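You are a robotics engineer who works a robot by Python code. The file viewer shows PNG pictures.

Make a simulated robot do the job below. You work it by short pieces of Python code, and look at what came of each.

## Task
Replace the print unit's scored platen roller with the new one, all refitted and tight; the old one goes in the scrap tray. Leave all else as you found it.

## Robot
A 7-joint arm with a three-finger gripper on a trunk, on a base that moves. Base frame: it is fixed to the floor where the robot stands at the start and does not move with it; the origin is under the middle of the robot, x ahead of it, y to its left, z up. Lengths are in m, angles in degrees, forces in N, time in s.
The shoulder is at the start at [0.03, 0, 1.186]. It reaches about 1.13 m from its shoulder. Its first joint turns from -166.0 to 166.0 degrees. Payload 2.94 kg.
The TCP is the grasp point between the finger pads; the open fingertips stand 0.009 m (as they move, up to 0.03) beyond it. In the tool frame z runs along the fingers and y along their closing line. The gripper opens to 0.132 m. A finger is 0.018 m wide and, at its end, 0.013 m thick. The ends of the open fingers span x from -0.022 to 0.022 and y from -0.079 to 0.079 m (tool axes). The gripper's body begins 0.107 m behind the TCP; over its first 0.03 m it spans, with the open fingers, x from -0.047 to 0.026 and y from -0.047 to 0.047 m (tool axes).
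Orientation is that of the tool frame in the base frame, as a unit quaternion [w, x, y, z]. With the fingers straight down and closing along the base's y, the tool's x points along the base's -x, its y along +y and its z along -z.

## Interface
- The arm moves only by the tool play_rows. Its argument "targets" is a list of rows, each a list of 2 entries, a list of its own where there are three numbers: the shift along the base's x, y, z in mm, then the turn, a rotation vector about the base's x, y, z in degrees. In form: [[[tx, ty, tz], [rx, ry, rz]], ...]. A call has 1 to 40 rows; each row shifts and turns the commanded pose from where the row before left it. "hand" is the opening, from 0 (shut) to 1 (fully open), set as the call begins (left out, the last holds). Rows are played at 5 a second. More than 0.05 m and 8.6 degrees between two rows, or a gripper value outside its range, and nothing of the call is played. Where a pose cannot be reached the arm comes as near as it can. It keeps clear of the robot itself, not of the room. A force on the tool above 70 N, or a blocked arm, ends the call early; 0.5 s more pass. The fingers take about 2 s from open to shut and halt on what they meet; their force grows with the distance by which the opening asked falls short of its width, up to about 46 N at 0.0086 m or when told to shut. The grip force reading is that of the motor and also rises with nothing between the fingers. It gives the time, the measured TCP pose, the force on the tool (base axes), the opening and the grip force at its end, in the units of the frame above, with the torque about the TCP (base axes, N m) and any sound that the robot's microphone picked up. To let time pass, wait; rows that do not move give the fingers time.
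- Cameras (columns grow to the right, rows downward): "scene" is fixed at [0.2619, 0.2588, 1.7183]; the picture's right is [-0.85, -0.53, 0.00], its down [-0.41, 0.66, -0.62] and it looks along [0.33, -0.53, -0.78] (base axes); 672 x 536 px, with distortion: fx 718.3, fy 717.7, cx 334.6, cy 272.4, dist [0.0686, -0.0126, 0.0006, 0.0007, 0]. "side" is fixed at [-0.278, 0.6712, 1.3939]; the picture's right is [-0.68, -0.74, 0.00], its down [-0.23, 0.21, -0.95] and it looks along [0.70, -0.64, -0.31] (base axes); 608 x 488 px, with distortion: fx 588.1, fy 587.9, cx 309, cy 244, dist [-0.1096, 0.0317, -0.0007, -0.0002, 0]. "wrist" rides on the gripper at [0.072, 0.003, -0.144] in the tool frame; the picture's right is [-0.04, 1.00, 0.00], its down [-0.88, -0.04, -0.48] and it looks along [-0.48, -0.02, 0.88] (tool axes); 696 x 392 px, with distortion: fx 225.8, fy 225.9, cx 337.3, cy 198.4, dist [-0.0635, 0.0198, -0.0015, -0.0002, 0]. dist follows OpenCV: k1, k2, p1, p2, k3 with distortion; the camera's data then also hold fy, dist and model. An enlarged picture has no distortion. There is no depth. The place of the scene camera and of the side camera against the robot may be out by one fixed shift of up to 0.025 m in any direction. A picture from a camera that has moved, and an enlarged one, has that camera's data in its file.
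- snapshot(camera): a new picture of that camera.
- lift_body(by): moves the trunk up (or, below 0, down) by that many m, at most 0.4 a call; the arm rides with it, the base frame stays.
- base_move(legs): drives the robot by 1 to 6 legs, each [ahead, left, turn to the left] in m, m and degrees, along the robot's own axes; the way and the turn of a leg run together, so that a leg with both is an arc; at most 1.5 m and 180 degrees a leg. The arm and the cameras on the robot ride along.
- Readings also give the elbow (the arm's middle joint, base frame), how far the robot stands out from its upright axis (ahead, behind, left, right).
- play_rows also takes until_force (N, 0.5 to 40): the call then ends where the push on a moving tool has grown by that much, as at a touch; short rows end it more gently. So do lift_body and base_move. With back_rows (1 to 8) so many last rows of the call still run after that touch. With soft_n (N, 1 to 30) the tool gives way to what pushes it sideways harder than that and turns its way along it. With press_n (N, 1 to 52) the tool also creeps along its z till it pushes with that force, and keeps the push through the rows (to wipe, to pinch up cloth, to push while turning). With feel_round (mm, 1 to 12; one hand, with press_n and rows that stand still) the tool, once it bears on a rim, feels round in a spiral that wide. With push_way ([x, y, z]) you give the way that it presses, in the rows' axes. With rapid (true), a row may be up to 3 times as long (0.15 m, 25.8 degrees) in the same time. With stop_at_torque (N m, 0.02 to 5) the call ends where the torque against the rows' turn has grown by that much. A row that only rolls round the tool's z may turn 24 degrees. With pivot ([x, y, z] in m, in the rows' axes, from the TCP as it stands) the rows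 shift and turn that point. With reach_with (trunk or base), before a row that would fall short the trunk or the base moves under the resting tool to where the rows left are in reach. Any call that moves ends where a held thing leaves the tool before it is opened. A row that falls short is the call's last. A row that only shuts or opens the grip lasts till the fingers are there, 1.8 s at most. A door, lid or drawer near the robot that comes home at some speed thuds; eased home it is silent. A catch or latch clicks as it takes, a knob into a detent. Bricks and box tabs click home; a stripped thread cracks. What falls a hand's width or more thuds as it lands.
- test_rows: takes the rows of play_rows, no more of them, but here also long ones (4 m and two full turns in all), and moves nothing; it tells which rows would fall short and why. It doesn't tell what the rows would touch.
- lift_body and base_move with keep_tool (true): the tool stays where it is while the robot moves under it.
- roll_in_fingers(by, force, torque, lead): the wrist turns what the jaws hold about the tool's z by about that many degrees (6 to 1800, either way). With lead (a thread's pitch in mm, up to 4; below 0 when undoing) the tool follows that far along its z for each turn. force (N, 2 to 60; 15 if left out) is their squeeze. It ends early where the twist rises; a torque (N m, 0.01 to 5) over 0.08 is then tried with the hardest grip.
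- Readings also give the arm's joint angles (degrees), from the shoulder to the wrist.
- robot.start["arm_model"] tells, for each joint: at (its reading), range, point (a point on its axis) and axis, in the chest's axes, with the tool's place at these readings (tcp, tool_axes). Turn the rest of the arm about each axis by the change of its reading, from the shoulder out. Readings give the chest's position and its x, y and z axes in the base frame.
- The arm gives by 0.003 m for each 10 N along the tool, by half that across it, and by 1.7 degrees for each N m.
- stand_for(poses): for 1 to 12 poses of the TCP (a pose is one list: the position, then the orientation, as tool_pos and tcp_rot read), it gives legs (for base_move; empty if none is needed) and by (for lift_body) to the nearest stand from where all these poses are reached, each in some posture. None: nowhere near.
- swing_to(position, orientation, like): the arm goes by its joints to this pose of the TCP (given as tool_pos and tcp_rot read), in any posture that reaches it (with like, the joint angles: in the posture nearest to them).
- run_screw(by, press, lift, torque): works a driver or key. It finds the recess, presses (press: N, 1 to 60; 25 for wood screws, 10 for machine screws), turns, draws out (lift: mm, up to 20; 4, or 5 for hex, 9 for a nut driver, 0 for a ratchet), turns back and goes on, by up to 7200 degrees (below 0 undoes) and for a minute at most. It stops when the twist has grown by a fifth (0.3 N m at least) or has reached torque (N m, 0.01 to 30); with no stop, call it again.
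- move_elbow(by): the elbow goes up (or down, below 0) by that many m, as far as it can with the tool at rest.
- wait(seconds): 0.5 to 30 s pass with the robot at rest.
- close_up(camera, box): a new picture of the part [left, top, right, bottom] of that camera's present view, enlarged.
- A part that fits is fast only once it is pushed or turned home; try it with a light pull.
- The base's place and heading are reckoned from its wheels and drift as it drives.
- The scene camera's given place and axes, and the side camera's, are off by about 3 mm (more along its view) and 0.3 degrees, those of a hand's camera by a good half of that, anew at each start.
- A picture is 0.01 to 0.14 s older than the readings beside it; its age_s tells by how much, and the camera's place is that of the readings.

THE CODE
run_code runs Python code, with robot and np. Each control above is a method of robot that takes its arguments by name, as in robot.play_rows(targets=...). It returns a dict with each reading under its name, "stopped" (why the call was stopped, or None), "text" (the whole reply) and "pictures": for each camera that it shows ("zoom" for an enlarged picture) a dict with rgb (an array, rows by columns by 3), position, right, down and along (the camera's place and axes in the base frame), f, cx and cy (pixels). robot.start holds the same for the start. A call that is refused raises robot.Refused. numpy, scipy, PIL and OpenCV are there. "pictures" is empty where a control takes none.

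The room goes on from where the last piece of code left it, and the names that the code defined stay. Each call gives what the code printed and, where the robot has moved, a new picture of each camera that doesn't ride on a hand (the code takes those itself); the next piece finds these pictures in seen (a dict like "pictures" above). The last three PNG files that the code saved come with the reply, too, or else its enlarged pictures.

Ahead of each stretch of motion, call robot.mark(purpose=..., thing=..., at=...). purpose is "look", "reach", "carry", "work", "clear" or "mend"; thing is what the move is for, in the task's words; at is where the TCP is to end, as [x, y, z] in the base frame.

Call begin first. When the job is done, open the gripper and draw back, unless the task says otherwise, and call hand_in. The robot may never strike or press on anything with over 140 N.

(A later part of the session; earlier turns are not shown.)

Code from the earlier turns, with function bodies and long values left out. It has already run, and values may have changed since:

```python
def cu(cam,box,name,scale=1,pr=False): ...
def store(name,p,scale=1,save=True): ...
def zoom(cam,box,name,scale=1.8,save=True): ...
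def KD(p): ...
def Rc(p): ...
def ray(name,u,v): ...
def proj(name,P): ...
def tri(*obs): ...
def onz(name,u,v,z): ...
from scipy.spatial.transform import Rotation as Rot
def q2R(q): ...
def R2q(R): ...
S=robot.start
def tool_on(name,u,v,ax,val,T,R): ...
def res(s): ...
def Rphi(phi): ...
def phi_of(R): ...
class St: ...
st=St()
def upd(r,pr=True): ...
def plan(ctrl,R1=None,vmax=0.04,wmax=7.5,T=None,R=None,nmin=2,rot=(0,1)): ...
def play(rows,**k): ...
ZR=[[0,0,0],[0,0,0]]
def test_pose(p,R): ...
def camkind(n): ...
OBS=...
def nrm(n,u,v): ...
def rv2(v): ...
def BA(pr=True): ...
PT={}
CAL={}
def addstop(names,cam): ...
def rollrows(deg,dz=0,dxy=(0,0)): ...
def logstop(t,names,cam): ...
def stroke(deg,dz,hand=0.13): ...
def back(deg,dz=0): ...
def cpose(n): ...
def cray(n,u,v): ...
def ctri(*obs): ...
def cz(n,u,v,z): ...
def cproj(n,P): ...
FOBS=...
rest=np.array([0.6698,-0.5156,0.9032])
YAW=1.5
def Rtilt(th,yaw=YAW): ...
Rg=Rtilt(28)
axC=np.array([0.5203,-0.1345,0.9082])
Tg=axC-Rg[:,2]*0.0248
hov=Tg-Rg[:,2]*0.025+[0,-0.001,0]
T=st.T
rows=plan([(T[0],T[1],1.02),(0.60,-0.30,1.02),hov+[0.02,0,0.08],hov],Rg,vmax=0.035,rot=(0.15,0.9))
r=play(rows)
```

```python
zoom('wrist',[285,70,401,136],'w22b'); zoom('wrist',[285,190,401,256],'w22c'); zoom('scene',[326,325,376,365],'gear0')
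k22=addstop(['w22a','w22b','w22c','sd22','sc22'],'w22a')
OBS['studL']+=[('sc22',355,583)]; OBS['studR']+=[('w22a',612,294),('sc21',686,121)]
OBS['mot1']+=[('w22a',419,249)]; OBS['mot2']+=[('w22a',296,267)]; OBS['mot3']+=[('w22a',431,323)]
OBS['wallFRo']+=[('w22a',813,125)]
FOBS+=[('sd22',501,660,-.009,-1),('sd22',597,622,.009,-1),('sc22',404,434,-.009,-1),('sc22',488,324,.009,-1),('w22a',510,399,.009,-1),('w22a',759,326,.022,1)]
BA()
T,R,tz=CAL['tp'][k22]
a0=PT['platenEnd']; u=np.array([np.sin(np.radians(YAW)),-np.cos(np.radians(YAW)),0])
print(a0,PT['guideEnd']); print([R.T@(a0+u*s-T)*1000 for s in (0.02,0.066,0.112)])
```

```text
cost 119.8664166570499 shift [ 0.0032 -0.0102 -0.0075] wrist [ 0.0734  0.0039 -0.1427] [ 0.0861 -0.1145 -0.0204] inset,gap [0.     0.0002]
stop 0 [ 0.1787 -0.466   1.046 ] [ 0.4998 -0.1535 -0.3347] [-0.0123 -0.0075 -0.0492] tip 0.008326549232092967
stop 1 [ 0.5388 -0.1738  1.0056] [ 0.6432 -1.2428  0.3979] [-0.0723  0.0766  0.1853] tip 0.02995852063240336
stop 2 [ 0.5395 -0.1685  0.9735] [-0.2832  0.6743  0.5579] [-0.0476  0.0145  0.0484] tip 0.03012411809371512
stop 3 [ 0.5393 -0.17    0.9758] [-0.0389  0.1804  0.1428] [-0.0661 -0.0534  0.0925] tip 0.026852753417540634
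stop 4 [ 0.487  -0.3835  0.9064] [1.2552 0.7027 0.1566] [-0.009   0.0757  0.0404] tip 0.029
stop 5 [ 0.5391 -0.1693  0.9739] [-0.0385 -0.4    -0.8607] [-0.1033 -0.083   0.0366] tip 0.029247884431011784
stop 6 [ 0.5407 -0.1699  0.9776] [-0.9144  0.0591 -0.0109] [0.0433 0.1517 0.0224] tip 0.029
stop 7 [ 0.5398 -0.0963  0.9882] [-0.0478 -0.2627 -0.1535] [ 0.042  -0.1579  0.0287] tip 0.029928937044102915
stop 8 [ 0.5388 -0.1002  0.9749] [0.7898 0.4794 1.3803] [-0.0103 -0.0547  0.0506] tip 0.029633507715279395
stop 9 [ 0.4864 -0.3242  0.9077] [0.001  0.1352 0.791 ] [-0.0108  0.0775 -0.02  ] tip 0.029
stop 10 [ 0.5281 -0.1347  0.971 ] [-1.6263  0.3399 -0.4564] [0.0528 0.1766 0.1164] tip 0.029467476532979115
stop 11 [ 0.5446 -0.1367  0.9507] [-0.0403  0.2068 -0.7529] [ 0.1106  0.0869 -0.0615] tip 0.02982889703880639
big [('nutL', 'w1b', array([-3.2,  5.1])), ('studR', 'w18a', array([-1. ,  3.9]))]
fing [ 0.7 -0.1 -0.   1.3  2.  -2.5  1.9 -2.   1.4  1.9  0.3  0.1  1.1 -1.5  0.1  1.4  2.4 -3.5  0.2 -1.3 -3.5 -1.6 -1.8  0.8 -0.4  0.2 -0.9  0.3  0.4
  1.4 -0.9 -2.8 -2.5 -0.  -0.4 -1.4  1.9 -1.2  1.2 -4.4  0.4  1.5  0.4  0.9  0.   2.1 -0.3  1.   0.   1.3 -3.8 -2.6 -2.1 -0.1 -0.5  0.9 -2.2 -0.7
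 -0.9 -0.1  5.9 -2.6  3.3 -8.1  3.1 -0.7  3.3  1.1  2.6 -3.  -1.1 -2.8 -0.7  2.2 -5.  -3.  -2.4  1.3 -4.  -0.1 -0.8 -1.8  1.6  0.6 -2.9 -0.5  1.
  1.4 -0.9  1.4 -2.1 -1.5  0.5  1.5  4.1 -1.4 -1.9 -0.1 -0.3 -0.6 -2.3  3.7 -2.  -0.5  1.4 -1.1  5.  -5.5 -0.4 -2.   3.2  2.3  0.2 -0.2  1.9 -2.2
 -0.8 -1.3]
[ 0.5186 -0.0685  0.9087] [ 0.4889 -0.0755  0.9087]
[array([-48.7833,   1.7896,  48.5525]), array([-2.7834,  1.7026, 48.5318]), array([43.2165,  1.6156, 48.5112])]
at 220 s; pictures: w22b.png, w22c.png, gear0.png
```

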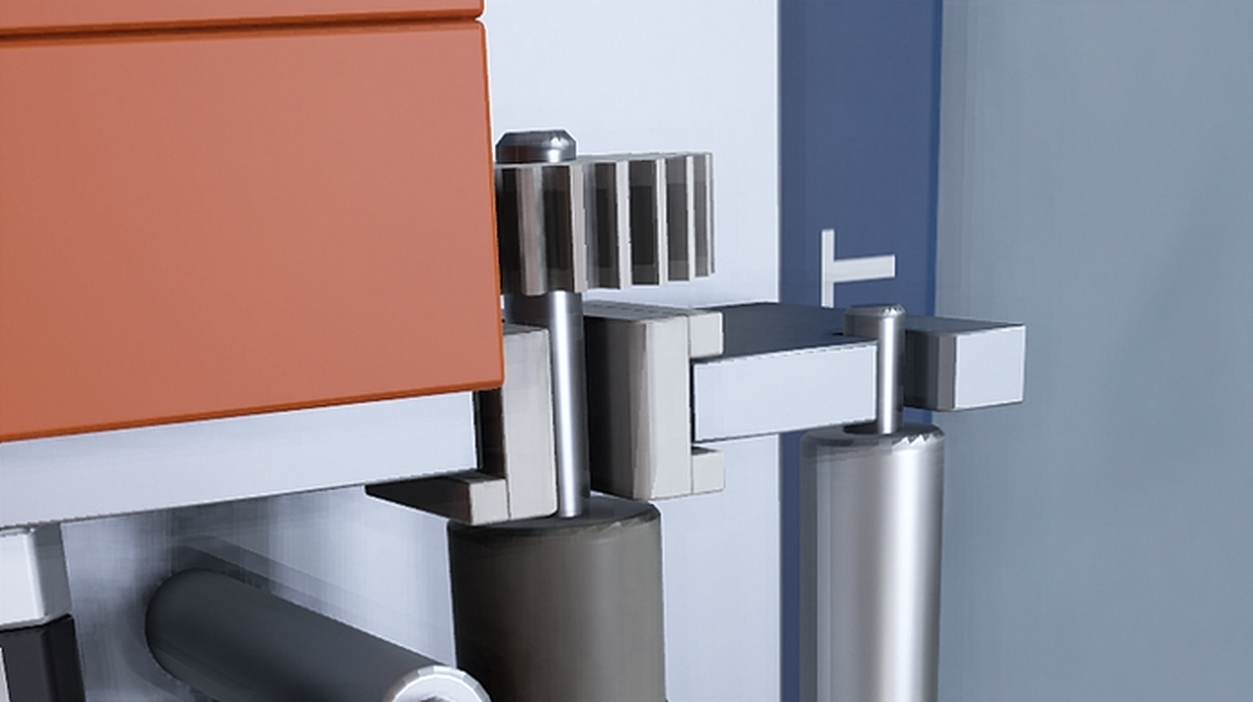

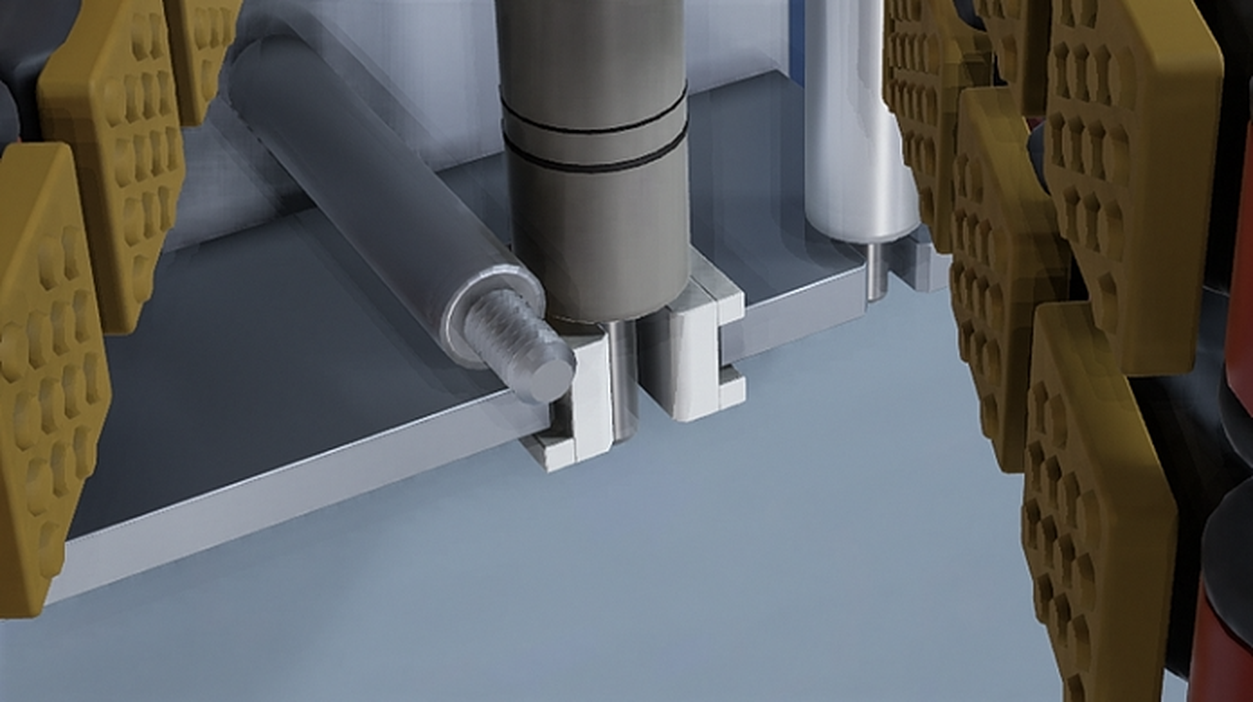

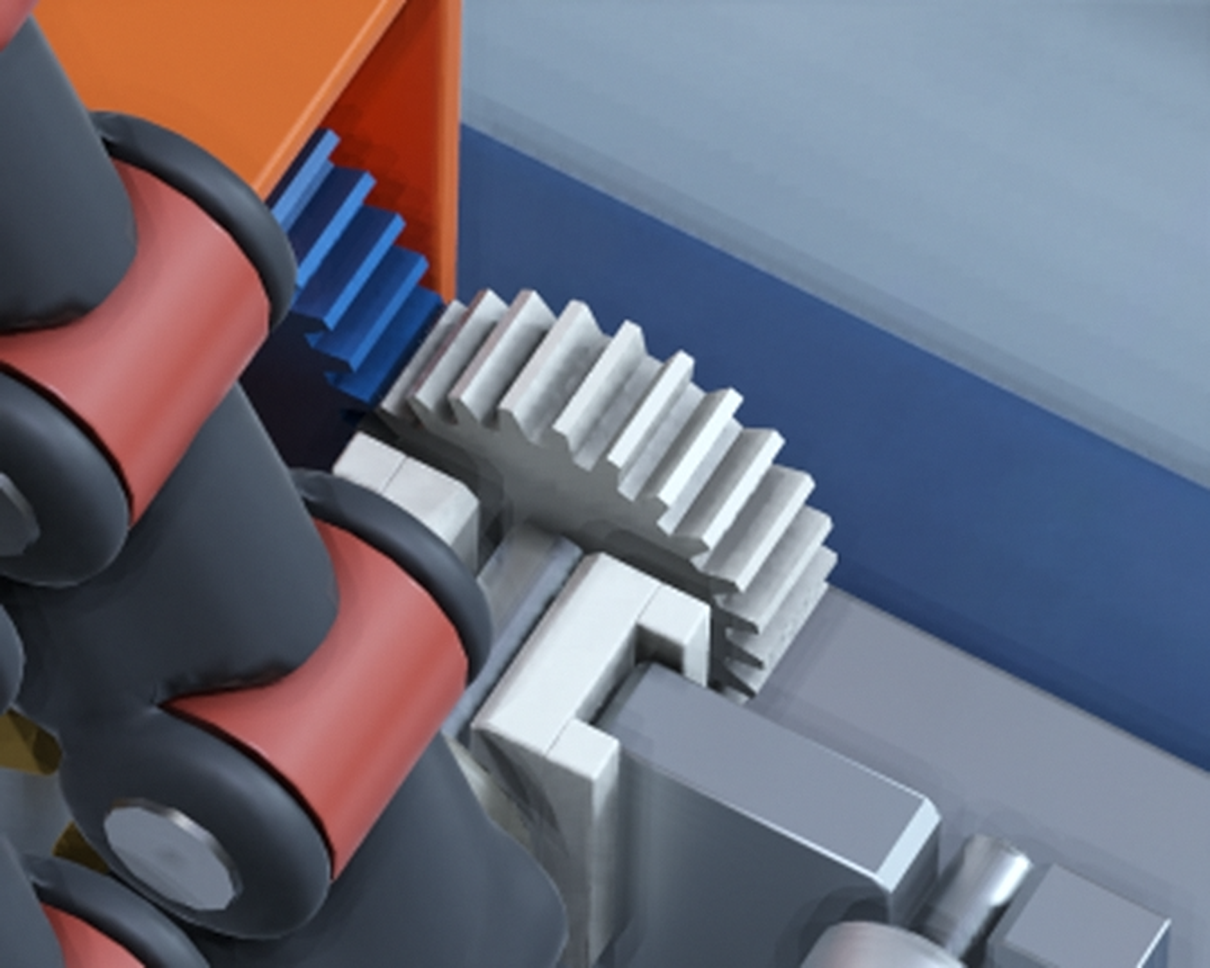

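```python
d=R@np.array([-2.3,1.7,23.7])/1000; d1=R@np.array([-2.3,1.7,8])/1000
rows=plan([st.T+d1*0.6,st.T+d1,st.T+d],vmax=0.005)
r=play([ZR]+rows,hand=0.19,until_force=5)
zoom('wrist',[285,70,401,136],'w23b'); zoom('wrist',[280,150,396,216],'w23c'); zoom('side',[295,255,365,311],'sd23',2);
```

```text
t=223.2 T=[ 0.5316 -0.136   0.9316] phi=-178.66 zax=[-0.4692 -0.011  -0.883 ] F=[0.8 0.3 0. ] M=[0.01 0.   0.01] gap=0.0249 gf=0.2 stop=None j7=-99.5
at 223 s; pictures: scene, side, w23b.png, w23c.png, sd23.png
```

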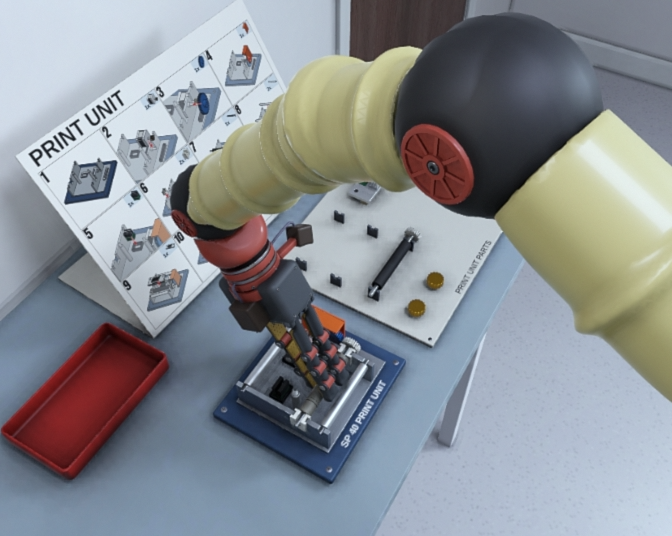

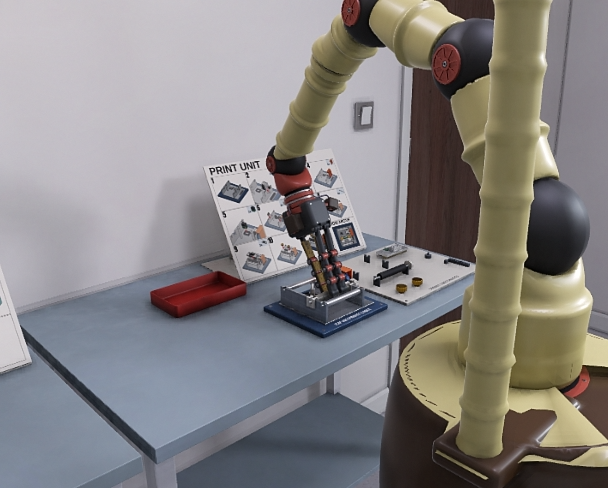

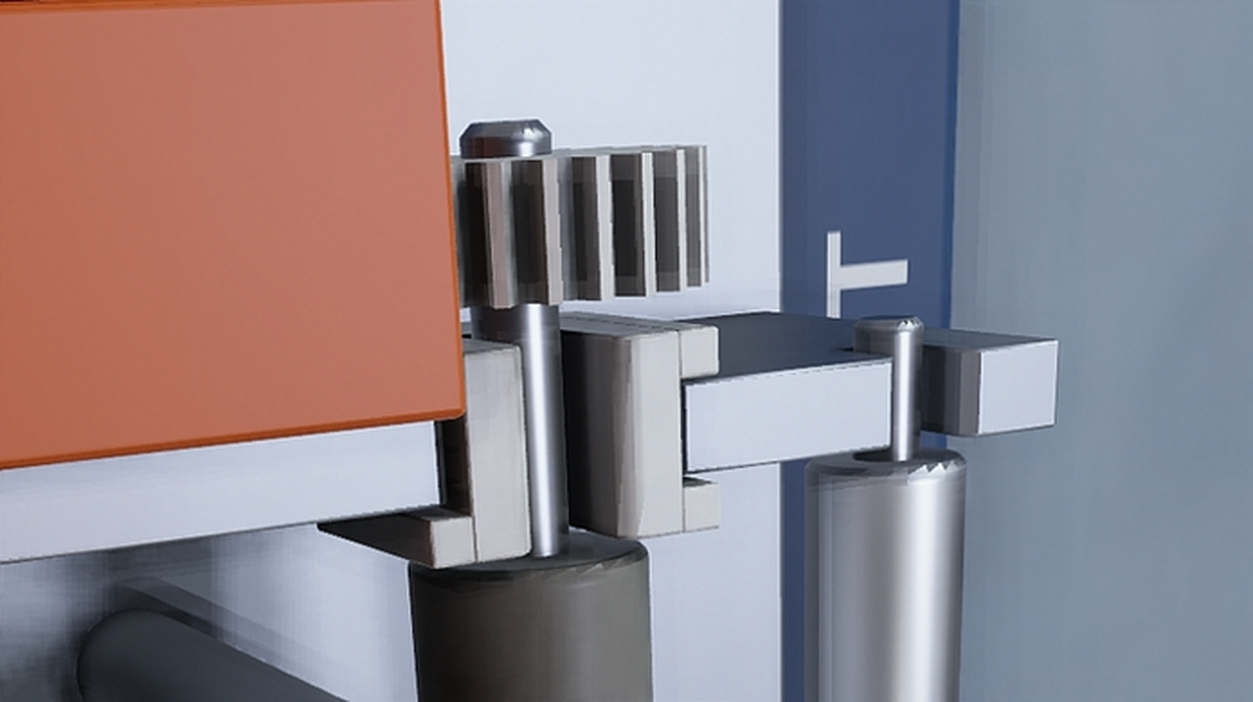

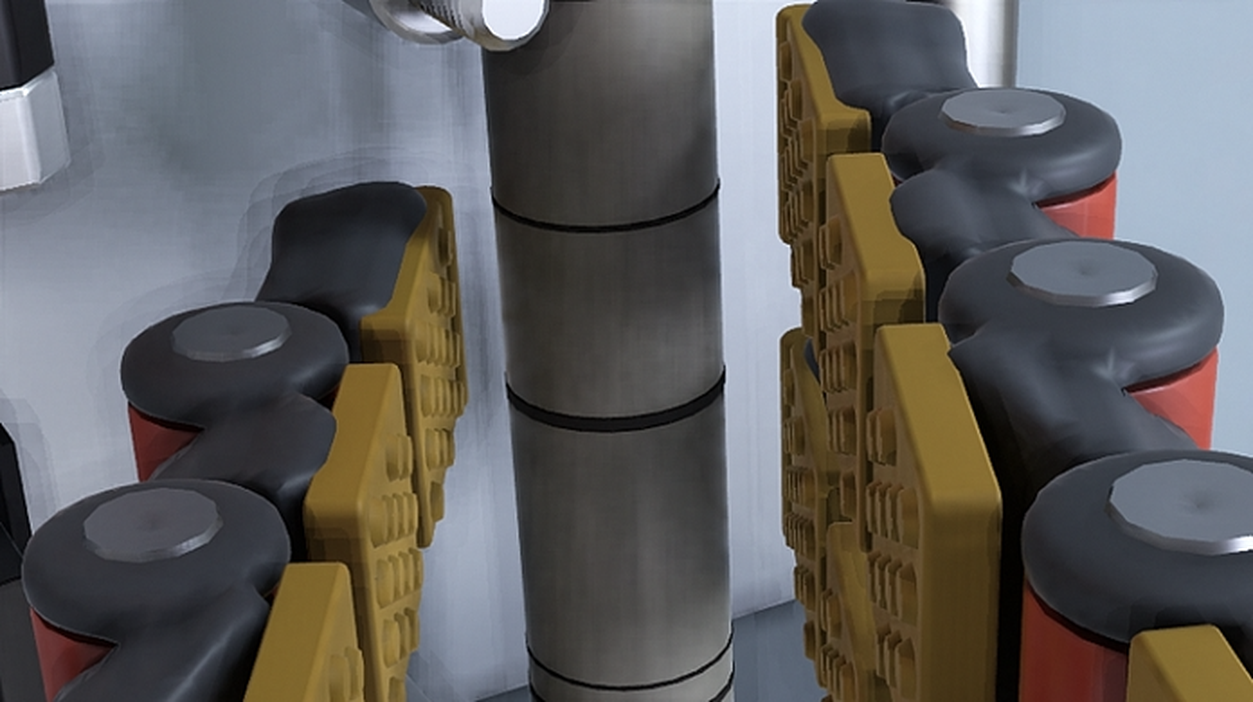

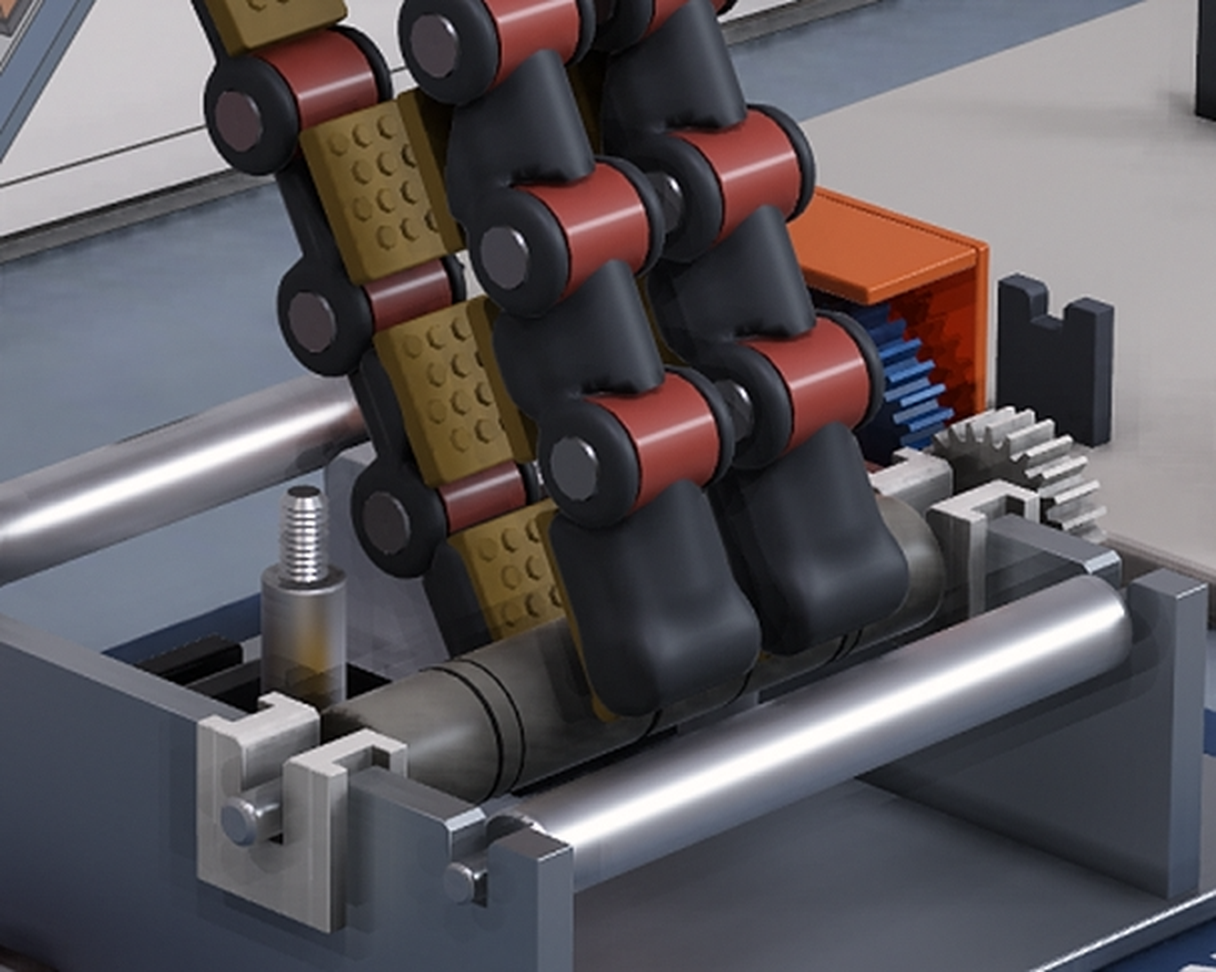

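```python
d=st.R@np.array([0,-0.6,0.3])
r=play([[list(map(float,d)),[0,0,0]],ZR,ZR,ZR,ZR,ZR],hand=0.05); print(r.get('mean force'))
TplatHome=st.T.copy(); RplatHome=st.R.copy()
zoom('wrist',[285,70,401,136],'w24b'); zoom('wrist',[280,150,396,216],'w24c',save=False); zoom('wrist',[285,200,401,266],'w24d',save=False); zoom('side',[295,255,365,311],'sd24',2,save=False); zoom('scene',[262,335,374,425],'sc24',save=False)
zoom('wrist',[255,70,415,255],'w24a',save=False)
k24=addstop(['w24a','w24b','w24c','w24d','sd24','sc24'],'w24b')
robot.mark(purpose="carry",thing="scored platen roller",at=[0.777,0.012,0.90])
r=play([[[0,0,1.5],[0,0,0]],[[0,0,2.5],[0,0,0]]]+[[[0,0,4],[0,0,0]]]*4,until_force=12)
zoom('scene',[326,325,376,365],'gear1'); zoom('side',[295,255,365,311],'sd25',2);
```

```text
t=225.4 T=[ 0.5321 -0.1353  0.9307] phi=-178.57 zax=[-0.472  -0.0113 -0.8815] F=[0.8 1.  0.3] M=[ 0.    0.   -0.01] gap=0.017 gf=45.6 stop=None j7=-99.4
[0.02, 0.17, -0.02]
t=227.1 T=[ 0.532  -0.1338  0.9499] phi=-178.71 zax=[-0.4692 -0.0137 -0.883 ] F=[ 0.9 -0.3  0.2] M=[-0.01 -0.01  0.02] gap=0.017 gf=45.1 stop=None j7=-99.6
at 227 s; pictures: scene, side, w24b.png, gear1.png, sd25.png
```

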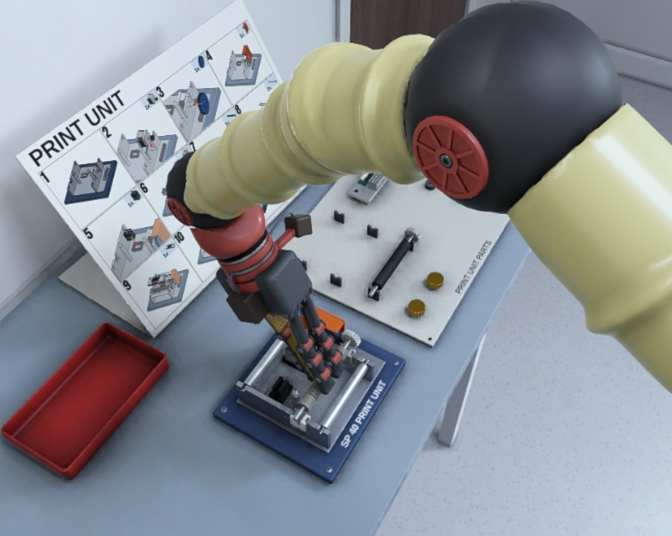

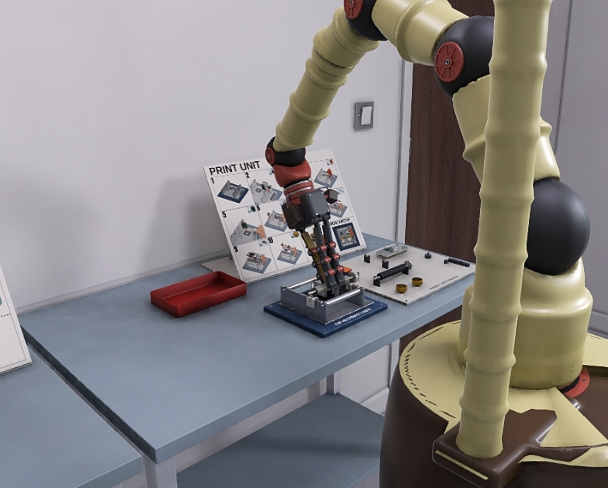

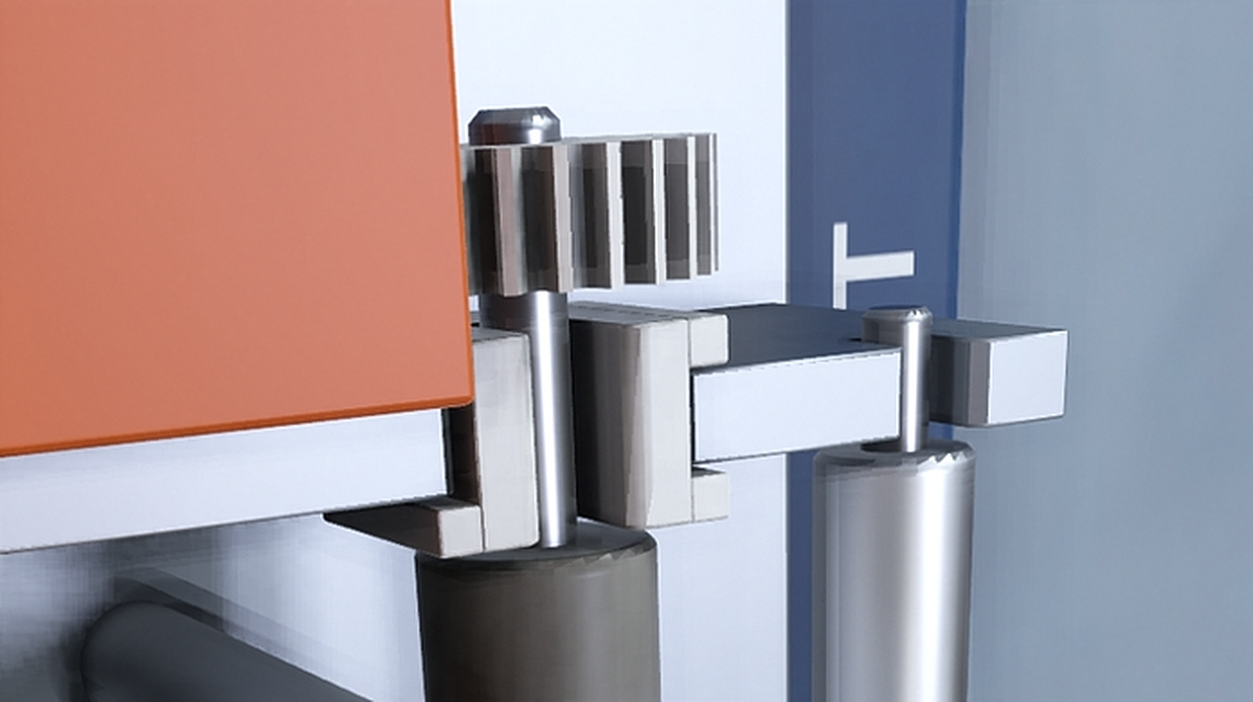

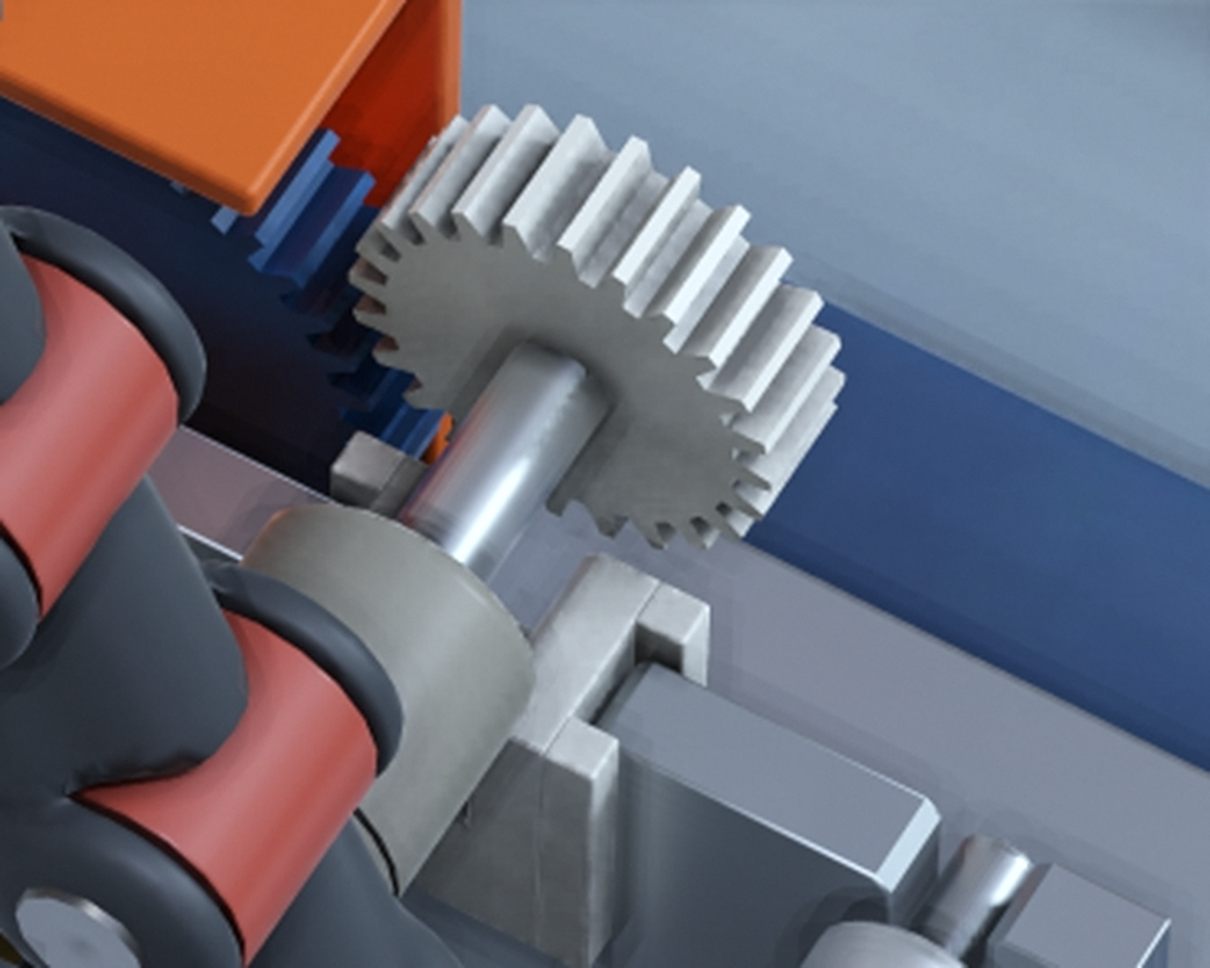

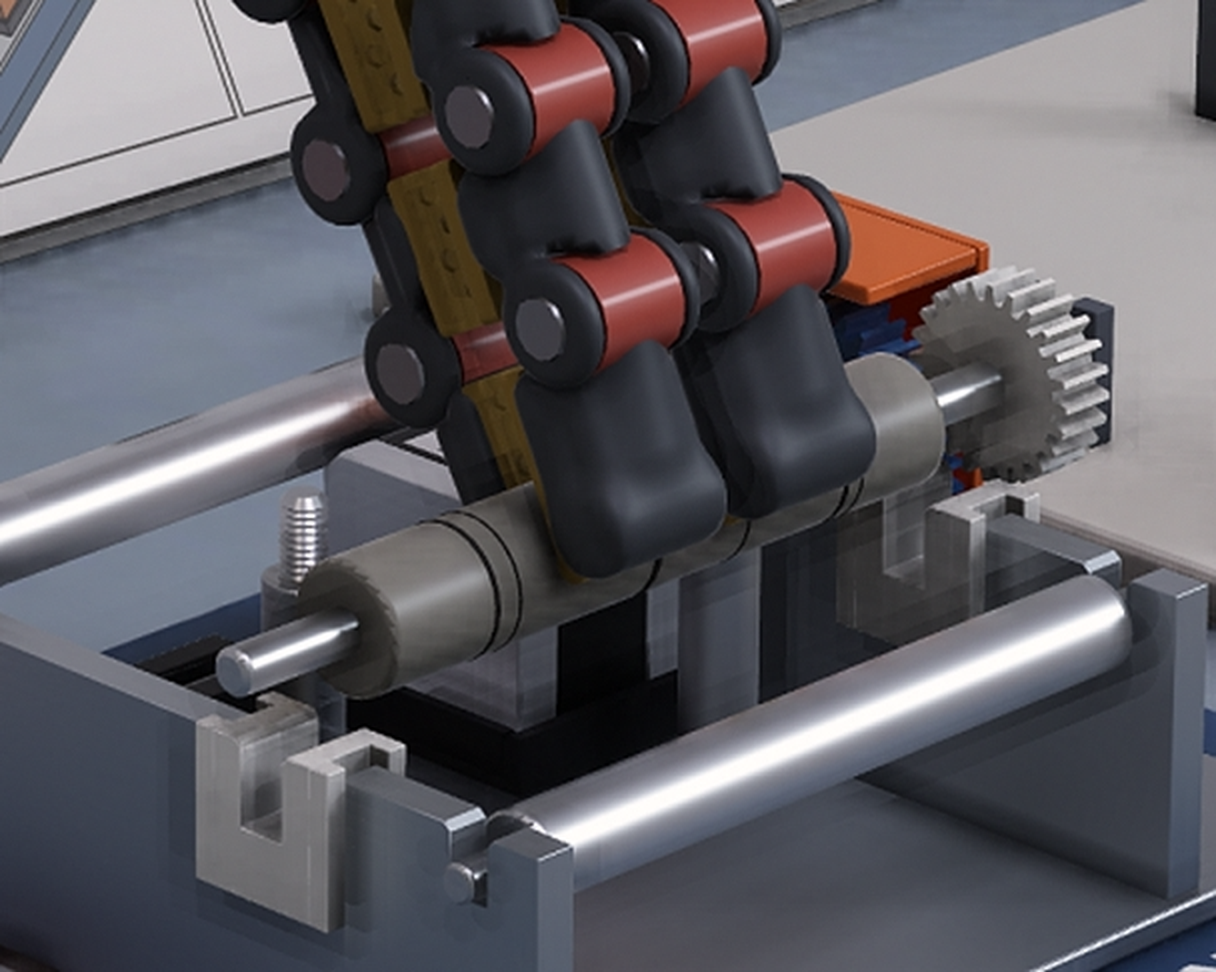

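```python
C=[]
for n,o in {'FL':[('tray_sc',405,855),('tray_sd',332,584)],'FR':[('tray_sc',928,245),('tray_sd',963,367)],'BR':[('tray_sc',610,72),('tray_sd',722,264)],'BL':[('tray_sc',66,642),('tray_sd',98,456)],'FLbot':[('tray_sc',432,908),('tray_sd',335,692)]}.items():
    P,e=ctri(*o); print('tray',n,P,e); C.append(P)
store('sc0',S['pictures']['scene'],1,False); store('sd0',S['pictures']['side'],1,False)
for n,a,b in [('BL',(154,337),(243,283)),('TL',(16,154),(204,167)),('TR',(243,0),(331,149)),('BR',(326,168),(367,248))]: print('sheet',n,*ctri(('sc0',*a),('sd0',*b)))
tc=np.mean(C[:4],0); floor=C[4][2]+0.003
Rt=Rot.from_euler('x',-2.2,degrees=True).as_matrix()@Rtilt(0)
ax=np.array([tc[0],tc[1]+0.006,floor+0.0104]); Tt=ax-Rt[:,2]*0.0248; print(Tt)
T=st.T
rows=plan([(T[0],T[1],1.04),(0.66,0.0,1.03),(Tt[0],Tt[1],1.02),Tt+[0,0,0.008]],Rt,vmax=0.035,rot=(0.15,0.8))
print(len(rows),robot.test_rows(targets=rows)['text'])
X=T+np.cumsum([r_[0] for r_ in rows],0)/1000; print(X)
```

```text
tray FL [0.7253 0.1143 0.8872] [0.5 0.5]
tray FR [ 0.7304 -0.0693  0.8888] [0.4 0.4]
tray BR [ 0.8328 -0.066   0.8889] [0.04 0.04]
tray BL [0.8278 0.1185 0.8885] [0.2 0.2]
tray FLbot [0.7257 0.1157 0.8604] [0.3 0.3]
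sheet BL [ 0.7737 -0.0921  0.8686] [0.75 0.75]
sheet TL [ 0.9302 -0.1025  1.1222] [0.61 0.61]
sheet TR [ 0.9035 -0.512   1.124 ] [1.28 1.28]
sheet BR [ 0.7588 -0.5117  0.8629] [0.14 0.14]
[0.7791 0.0313 0.8986]
14 every row is in reach
[[ 0.5323 -0.1335  0.9566]
 [ 0.5369 -0.1289  0.9756]
 [ 0.5547 -0.1121  0.9982]
 [ 0.5782 -0.0915  1.0105]
 [ 0.6039 -0.0707  1.0167]
 [ 0.6308 -0.0504  1.0187]
 [ 0.6584 -0.0312  1.0171]
 [ 0.6865 -0.0134  1.012 ]
 [ 0.7145  0.0027  1.0025]
 [ 0.7411  0.0162  0.9871]
 [ 0.7633  0.0258  0.9638]
 [ 0.7762  0.0305  0.9333]
 [ 0.7789  0.0313  0.9133]
 [ 0.7791  0.0313  0.9066]]
at 227 s; pictures: scene, side
```

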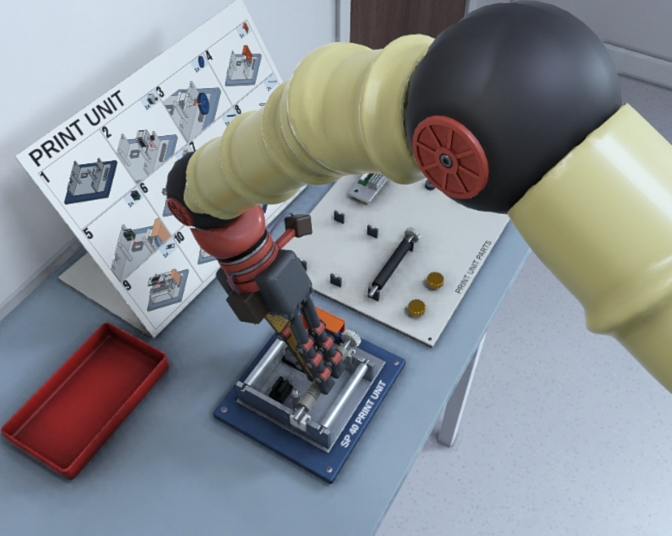

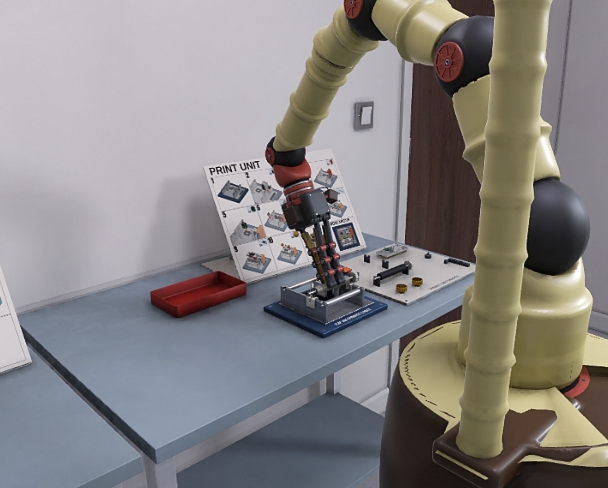

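```python
robot.mark(purpose="carry",thing="scored platen roller",at=[float(a) for a in Tt])
r=play(rows)
r=play([[[0,0,-3],[0,0,0]]]+[[[0,0,-1.5],[0,0,0]]]*7,until_force=2.5)
store('w26',robot.snapshot(camera='wrist')['pictures']['wrist'],1.8)
zoom('scene',[262,335,374,425],'sc26'); zoom('scene',[335,215,447,305],'pb2',save=False); zoom('side',[295,255,365,311],'sd26',2);
```

```text
t=230.8 T=[0.7805 0.0312 0.9068] phi=-178.38 zax=[-0.0008 -0.041  -0.9992] F=[ 0.6  0.2 -1.3] M=[ 0.01  0.   -0.01] gap=0.017 gf=45.1 stop=None j7=-86.7
t=232.8 T=[0.7798 0.0298 0.8997] phi=-178.46 zax=[ 0.0005 -0.0396 -0.9992] F=[ 0.9 -0.7  0.2] M=[0.09 0.   0.  ] gap=0.017 gf=45.0 stop=stopped in row 7: the force on the tool changed by as much as was asked; the commanded pose now lies on the row's line, as far along as the tool got j7=-86.9
at 233 s; pictures: scene, side, w26.png, sc26.png, sd26.png
```

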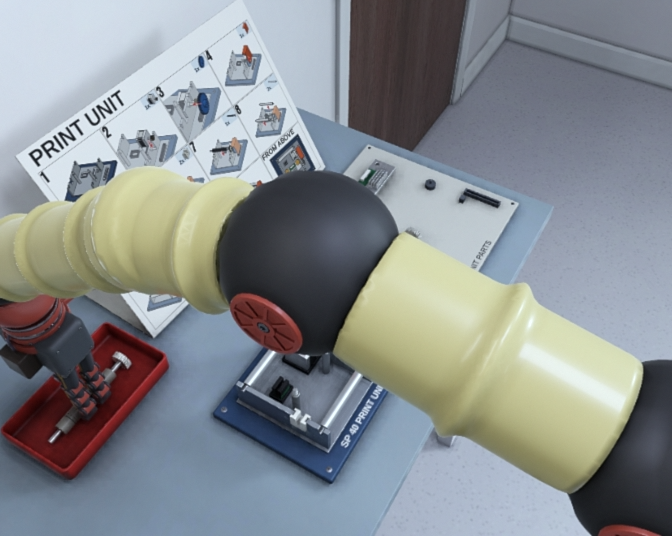

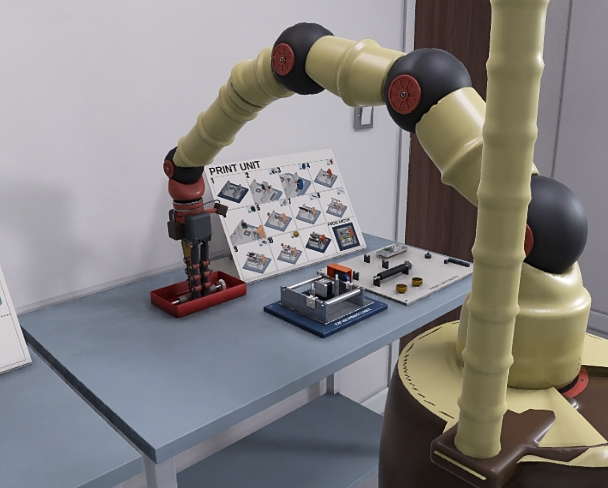

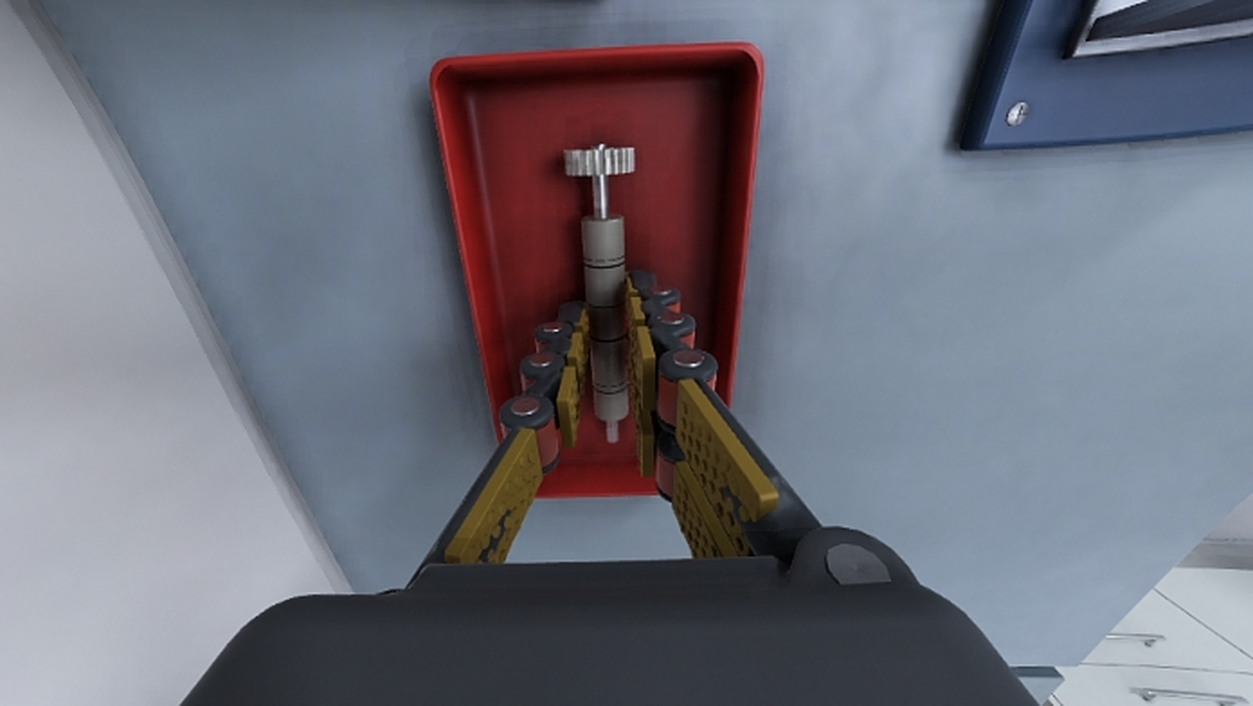

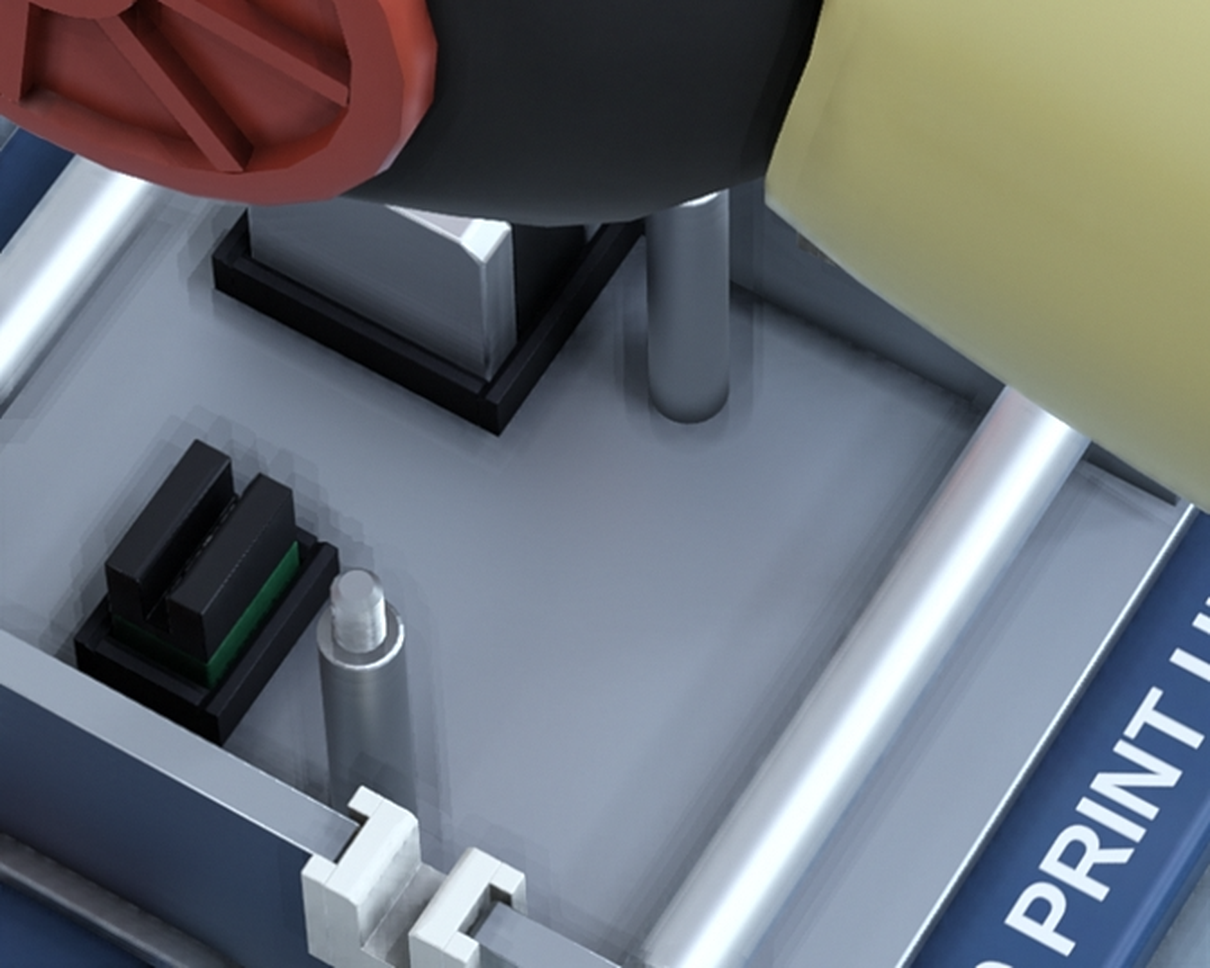

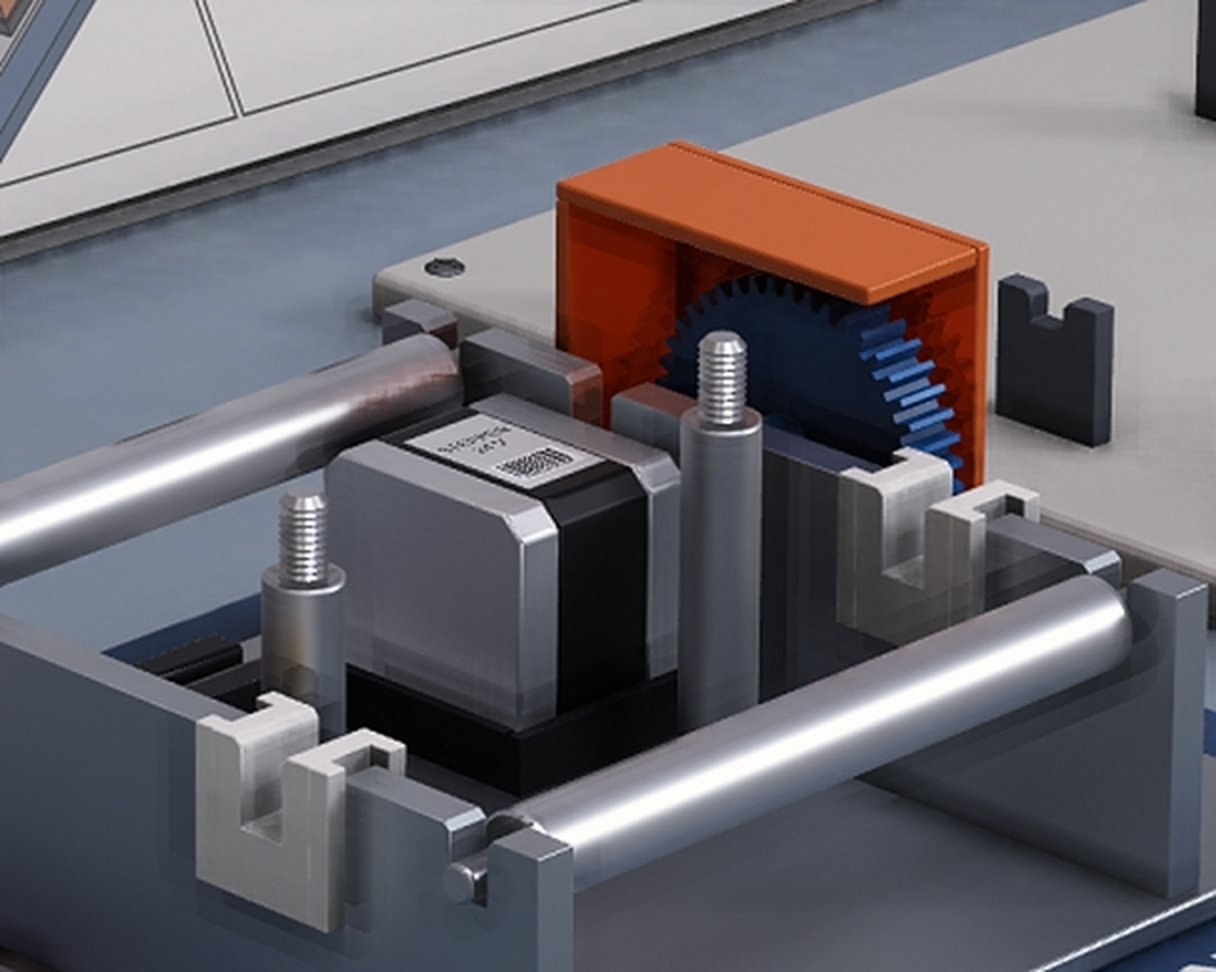

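```python
nE,e=ctri(('pb',385,858),('p_sd',224,485)); print(nE,e)
def cyl(n,uu,vv,a,u,rad):
    o,d=cray(n,uu,vv); w=o-a; wp=w-(w@u)*u; dp=d-(d@u)*u
    A=dp@dp;B=2*wp@dp;Cc=wp@wp-rad**2; D=B*B-4*A*Cc
    if D<0: return None
    t=(-B-np.sqrt(D))/(2*A); p=o+t*d-a; s=p@u; q=p-s*u
    ex=np.array([np.cos(np.radians(YAW)),np.sin(np.radians(YAW)),0])
    return round(s*1000,1),round(np.degrees(np.arctan2(q@ex,q[2])),1)
a0=PT['platenEnd']
print('old',[cyl('gear0',x,y,a0,u,0.013) for x,y in [(457,399),(506,411),(560,432),(614,466),(527,291),(578,302),(631,323),(684,354),(733,394)]])
print('new',[cyl('pb',x,y,nE,u,0.013) for x,y in [(787,163),(808,165),(833,171),(856,184),(878,203),(836,131),(857,136),(879,147),(897,162)]])
print('new w',[cyl('w17b',x,y,nE,u,0.013) for x,y in [(336,110),(391,104),(456,103),(524,107),(590,115),(648,127)]])
print('old w',[cyl('w24b',x,y,a0,u,0.013) for x,y in [(509,296),(564,292),(618,287),(661,283)]])
print('old rubber',cyl('w24b',535,560,a0,u,0.0085),'new rubber',cyl('w17b',585,500,nE,u,0.0085),cyl('w17c',470,318,nE,u,0.0085))
print('old end in tool',RplatHome.T@(a0-TplatHome)*1000)
```

```text
[ 0.5504 -0.3032  0.8866] [0.24 0.24]
old [(np.float64(129.5), np.float64(30.2)), (np.float64(129.4), np.float64(15.5)), (np.float64(129.5), np.float64(0.7)), (np.float64(129.3), np.float64(-14.6)), (np.float64(137.5), np.float64(31.7)), (np.float64(137.5), np.float64(16.3)), (np.float64(137.5), np.float64(1.6)), (np.float64(137.4), np.float64(-13.3)), (np.float64(137.2), np.float64(-28.3))]
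new [(np.float64(129.0), np.float64(30.9)), (np.float64(129.1), np.float64(15.6)), (np.float64(129.4), np.float64(-0.9)), (np.float64(129.4), np.float64(-17.4)), (np.float64(129.3), np.float64(-35.6)), (np.float64(136.7), np.float64(13.3)), (np.float64(137.1), np.float64(-0.5)), (np.float64(137.3), np.float64(-15.9)), (np.float64(137.1), np.float64(-30.5))]
new w [(np.float64(129.1), np.float64(13.1)), (np.float64(129.1), np.float64(-1.0)), (np.float64(129.1), np.float64(-15.6)), (np.float64(129.2), np.float64(-30.4)), (np.float64(129.2), np.float64(-45.4)), (np.float64(129.2), np.float64(-60.7))]
Traceback (most recent call last):
  File "code55", line 14, in <module>
    print('old w',[cyl('w24b',x,y,a0,u,0.013) for x,y in [(509,296),(564,292),(618,287),(661,283)]])
                   ~~~^^^^^^^^^^^^^^^^^^^^^^^
  File "code55", line 4, in cyl
    o,d=cray(n,uu,vv); w=o-a; wp=w-(w@u)*u; dp=d-(d@u)*u
        ~~~~^^^^^^^^^
  File "code43", line 7, in cray
    o,Rm=cpose(n); m=nrm(n,u,v); d=Rm@np.array([m[0],m[1],1]); return o,d/np.linalg.norm(d)
         ~~~~~^^^
  File "code43", line 5, in cpose
    T,R,_=CAL['tp'][STOP[n]]; return T+R@CAL['ct'],R@CAL['cr']
          ~~~~~~~~~^^^^^^^^^
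KeyError: 12
at 233 s; pictures: none, as the robot has not moved
```

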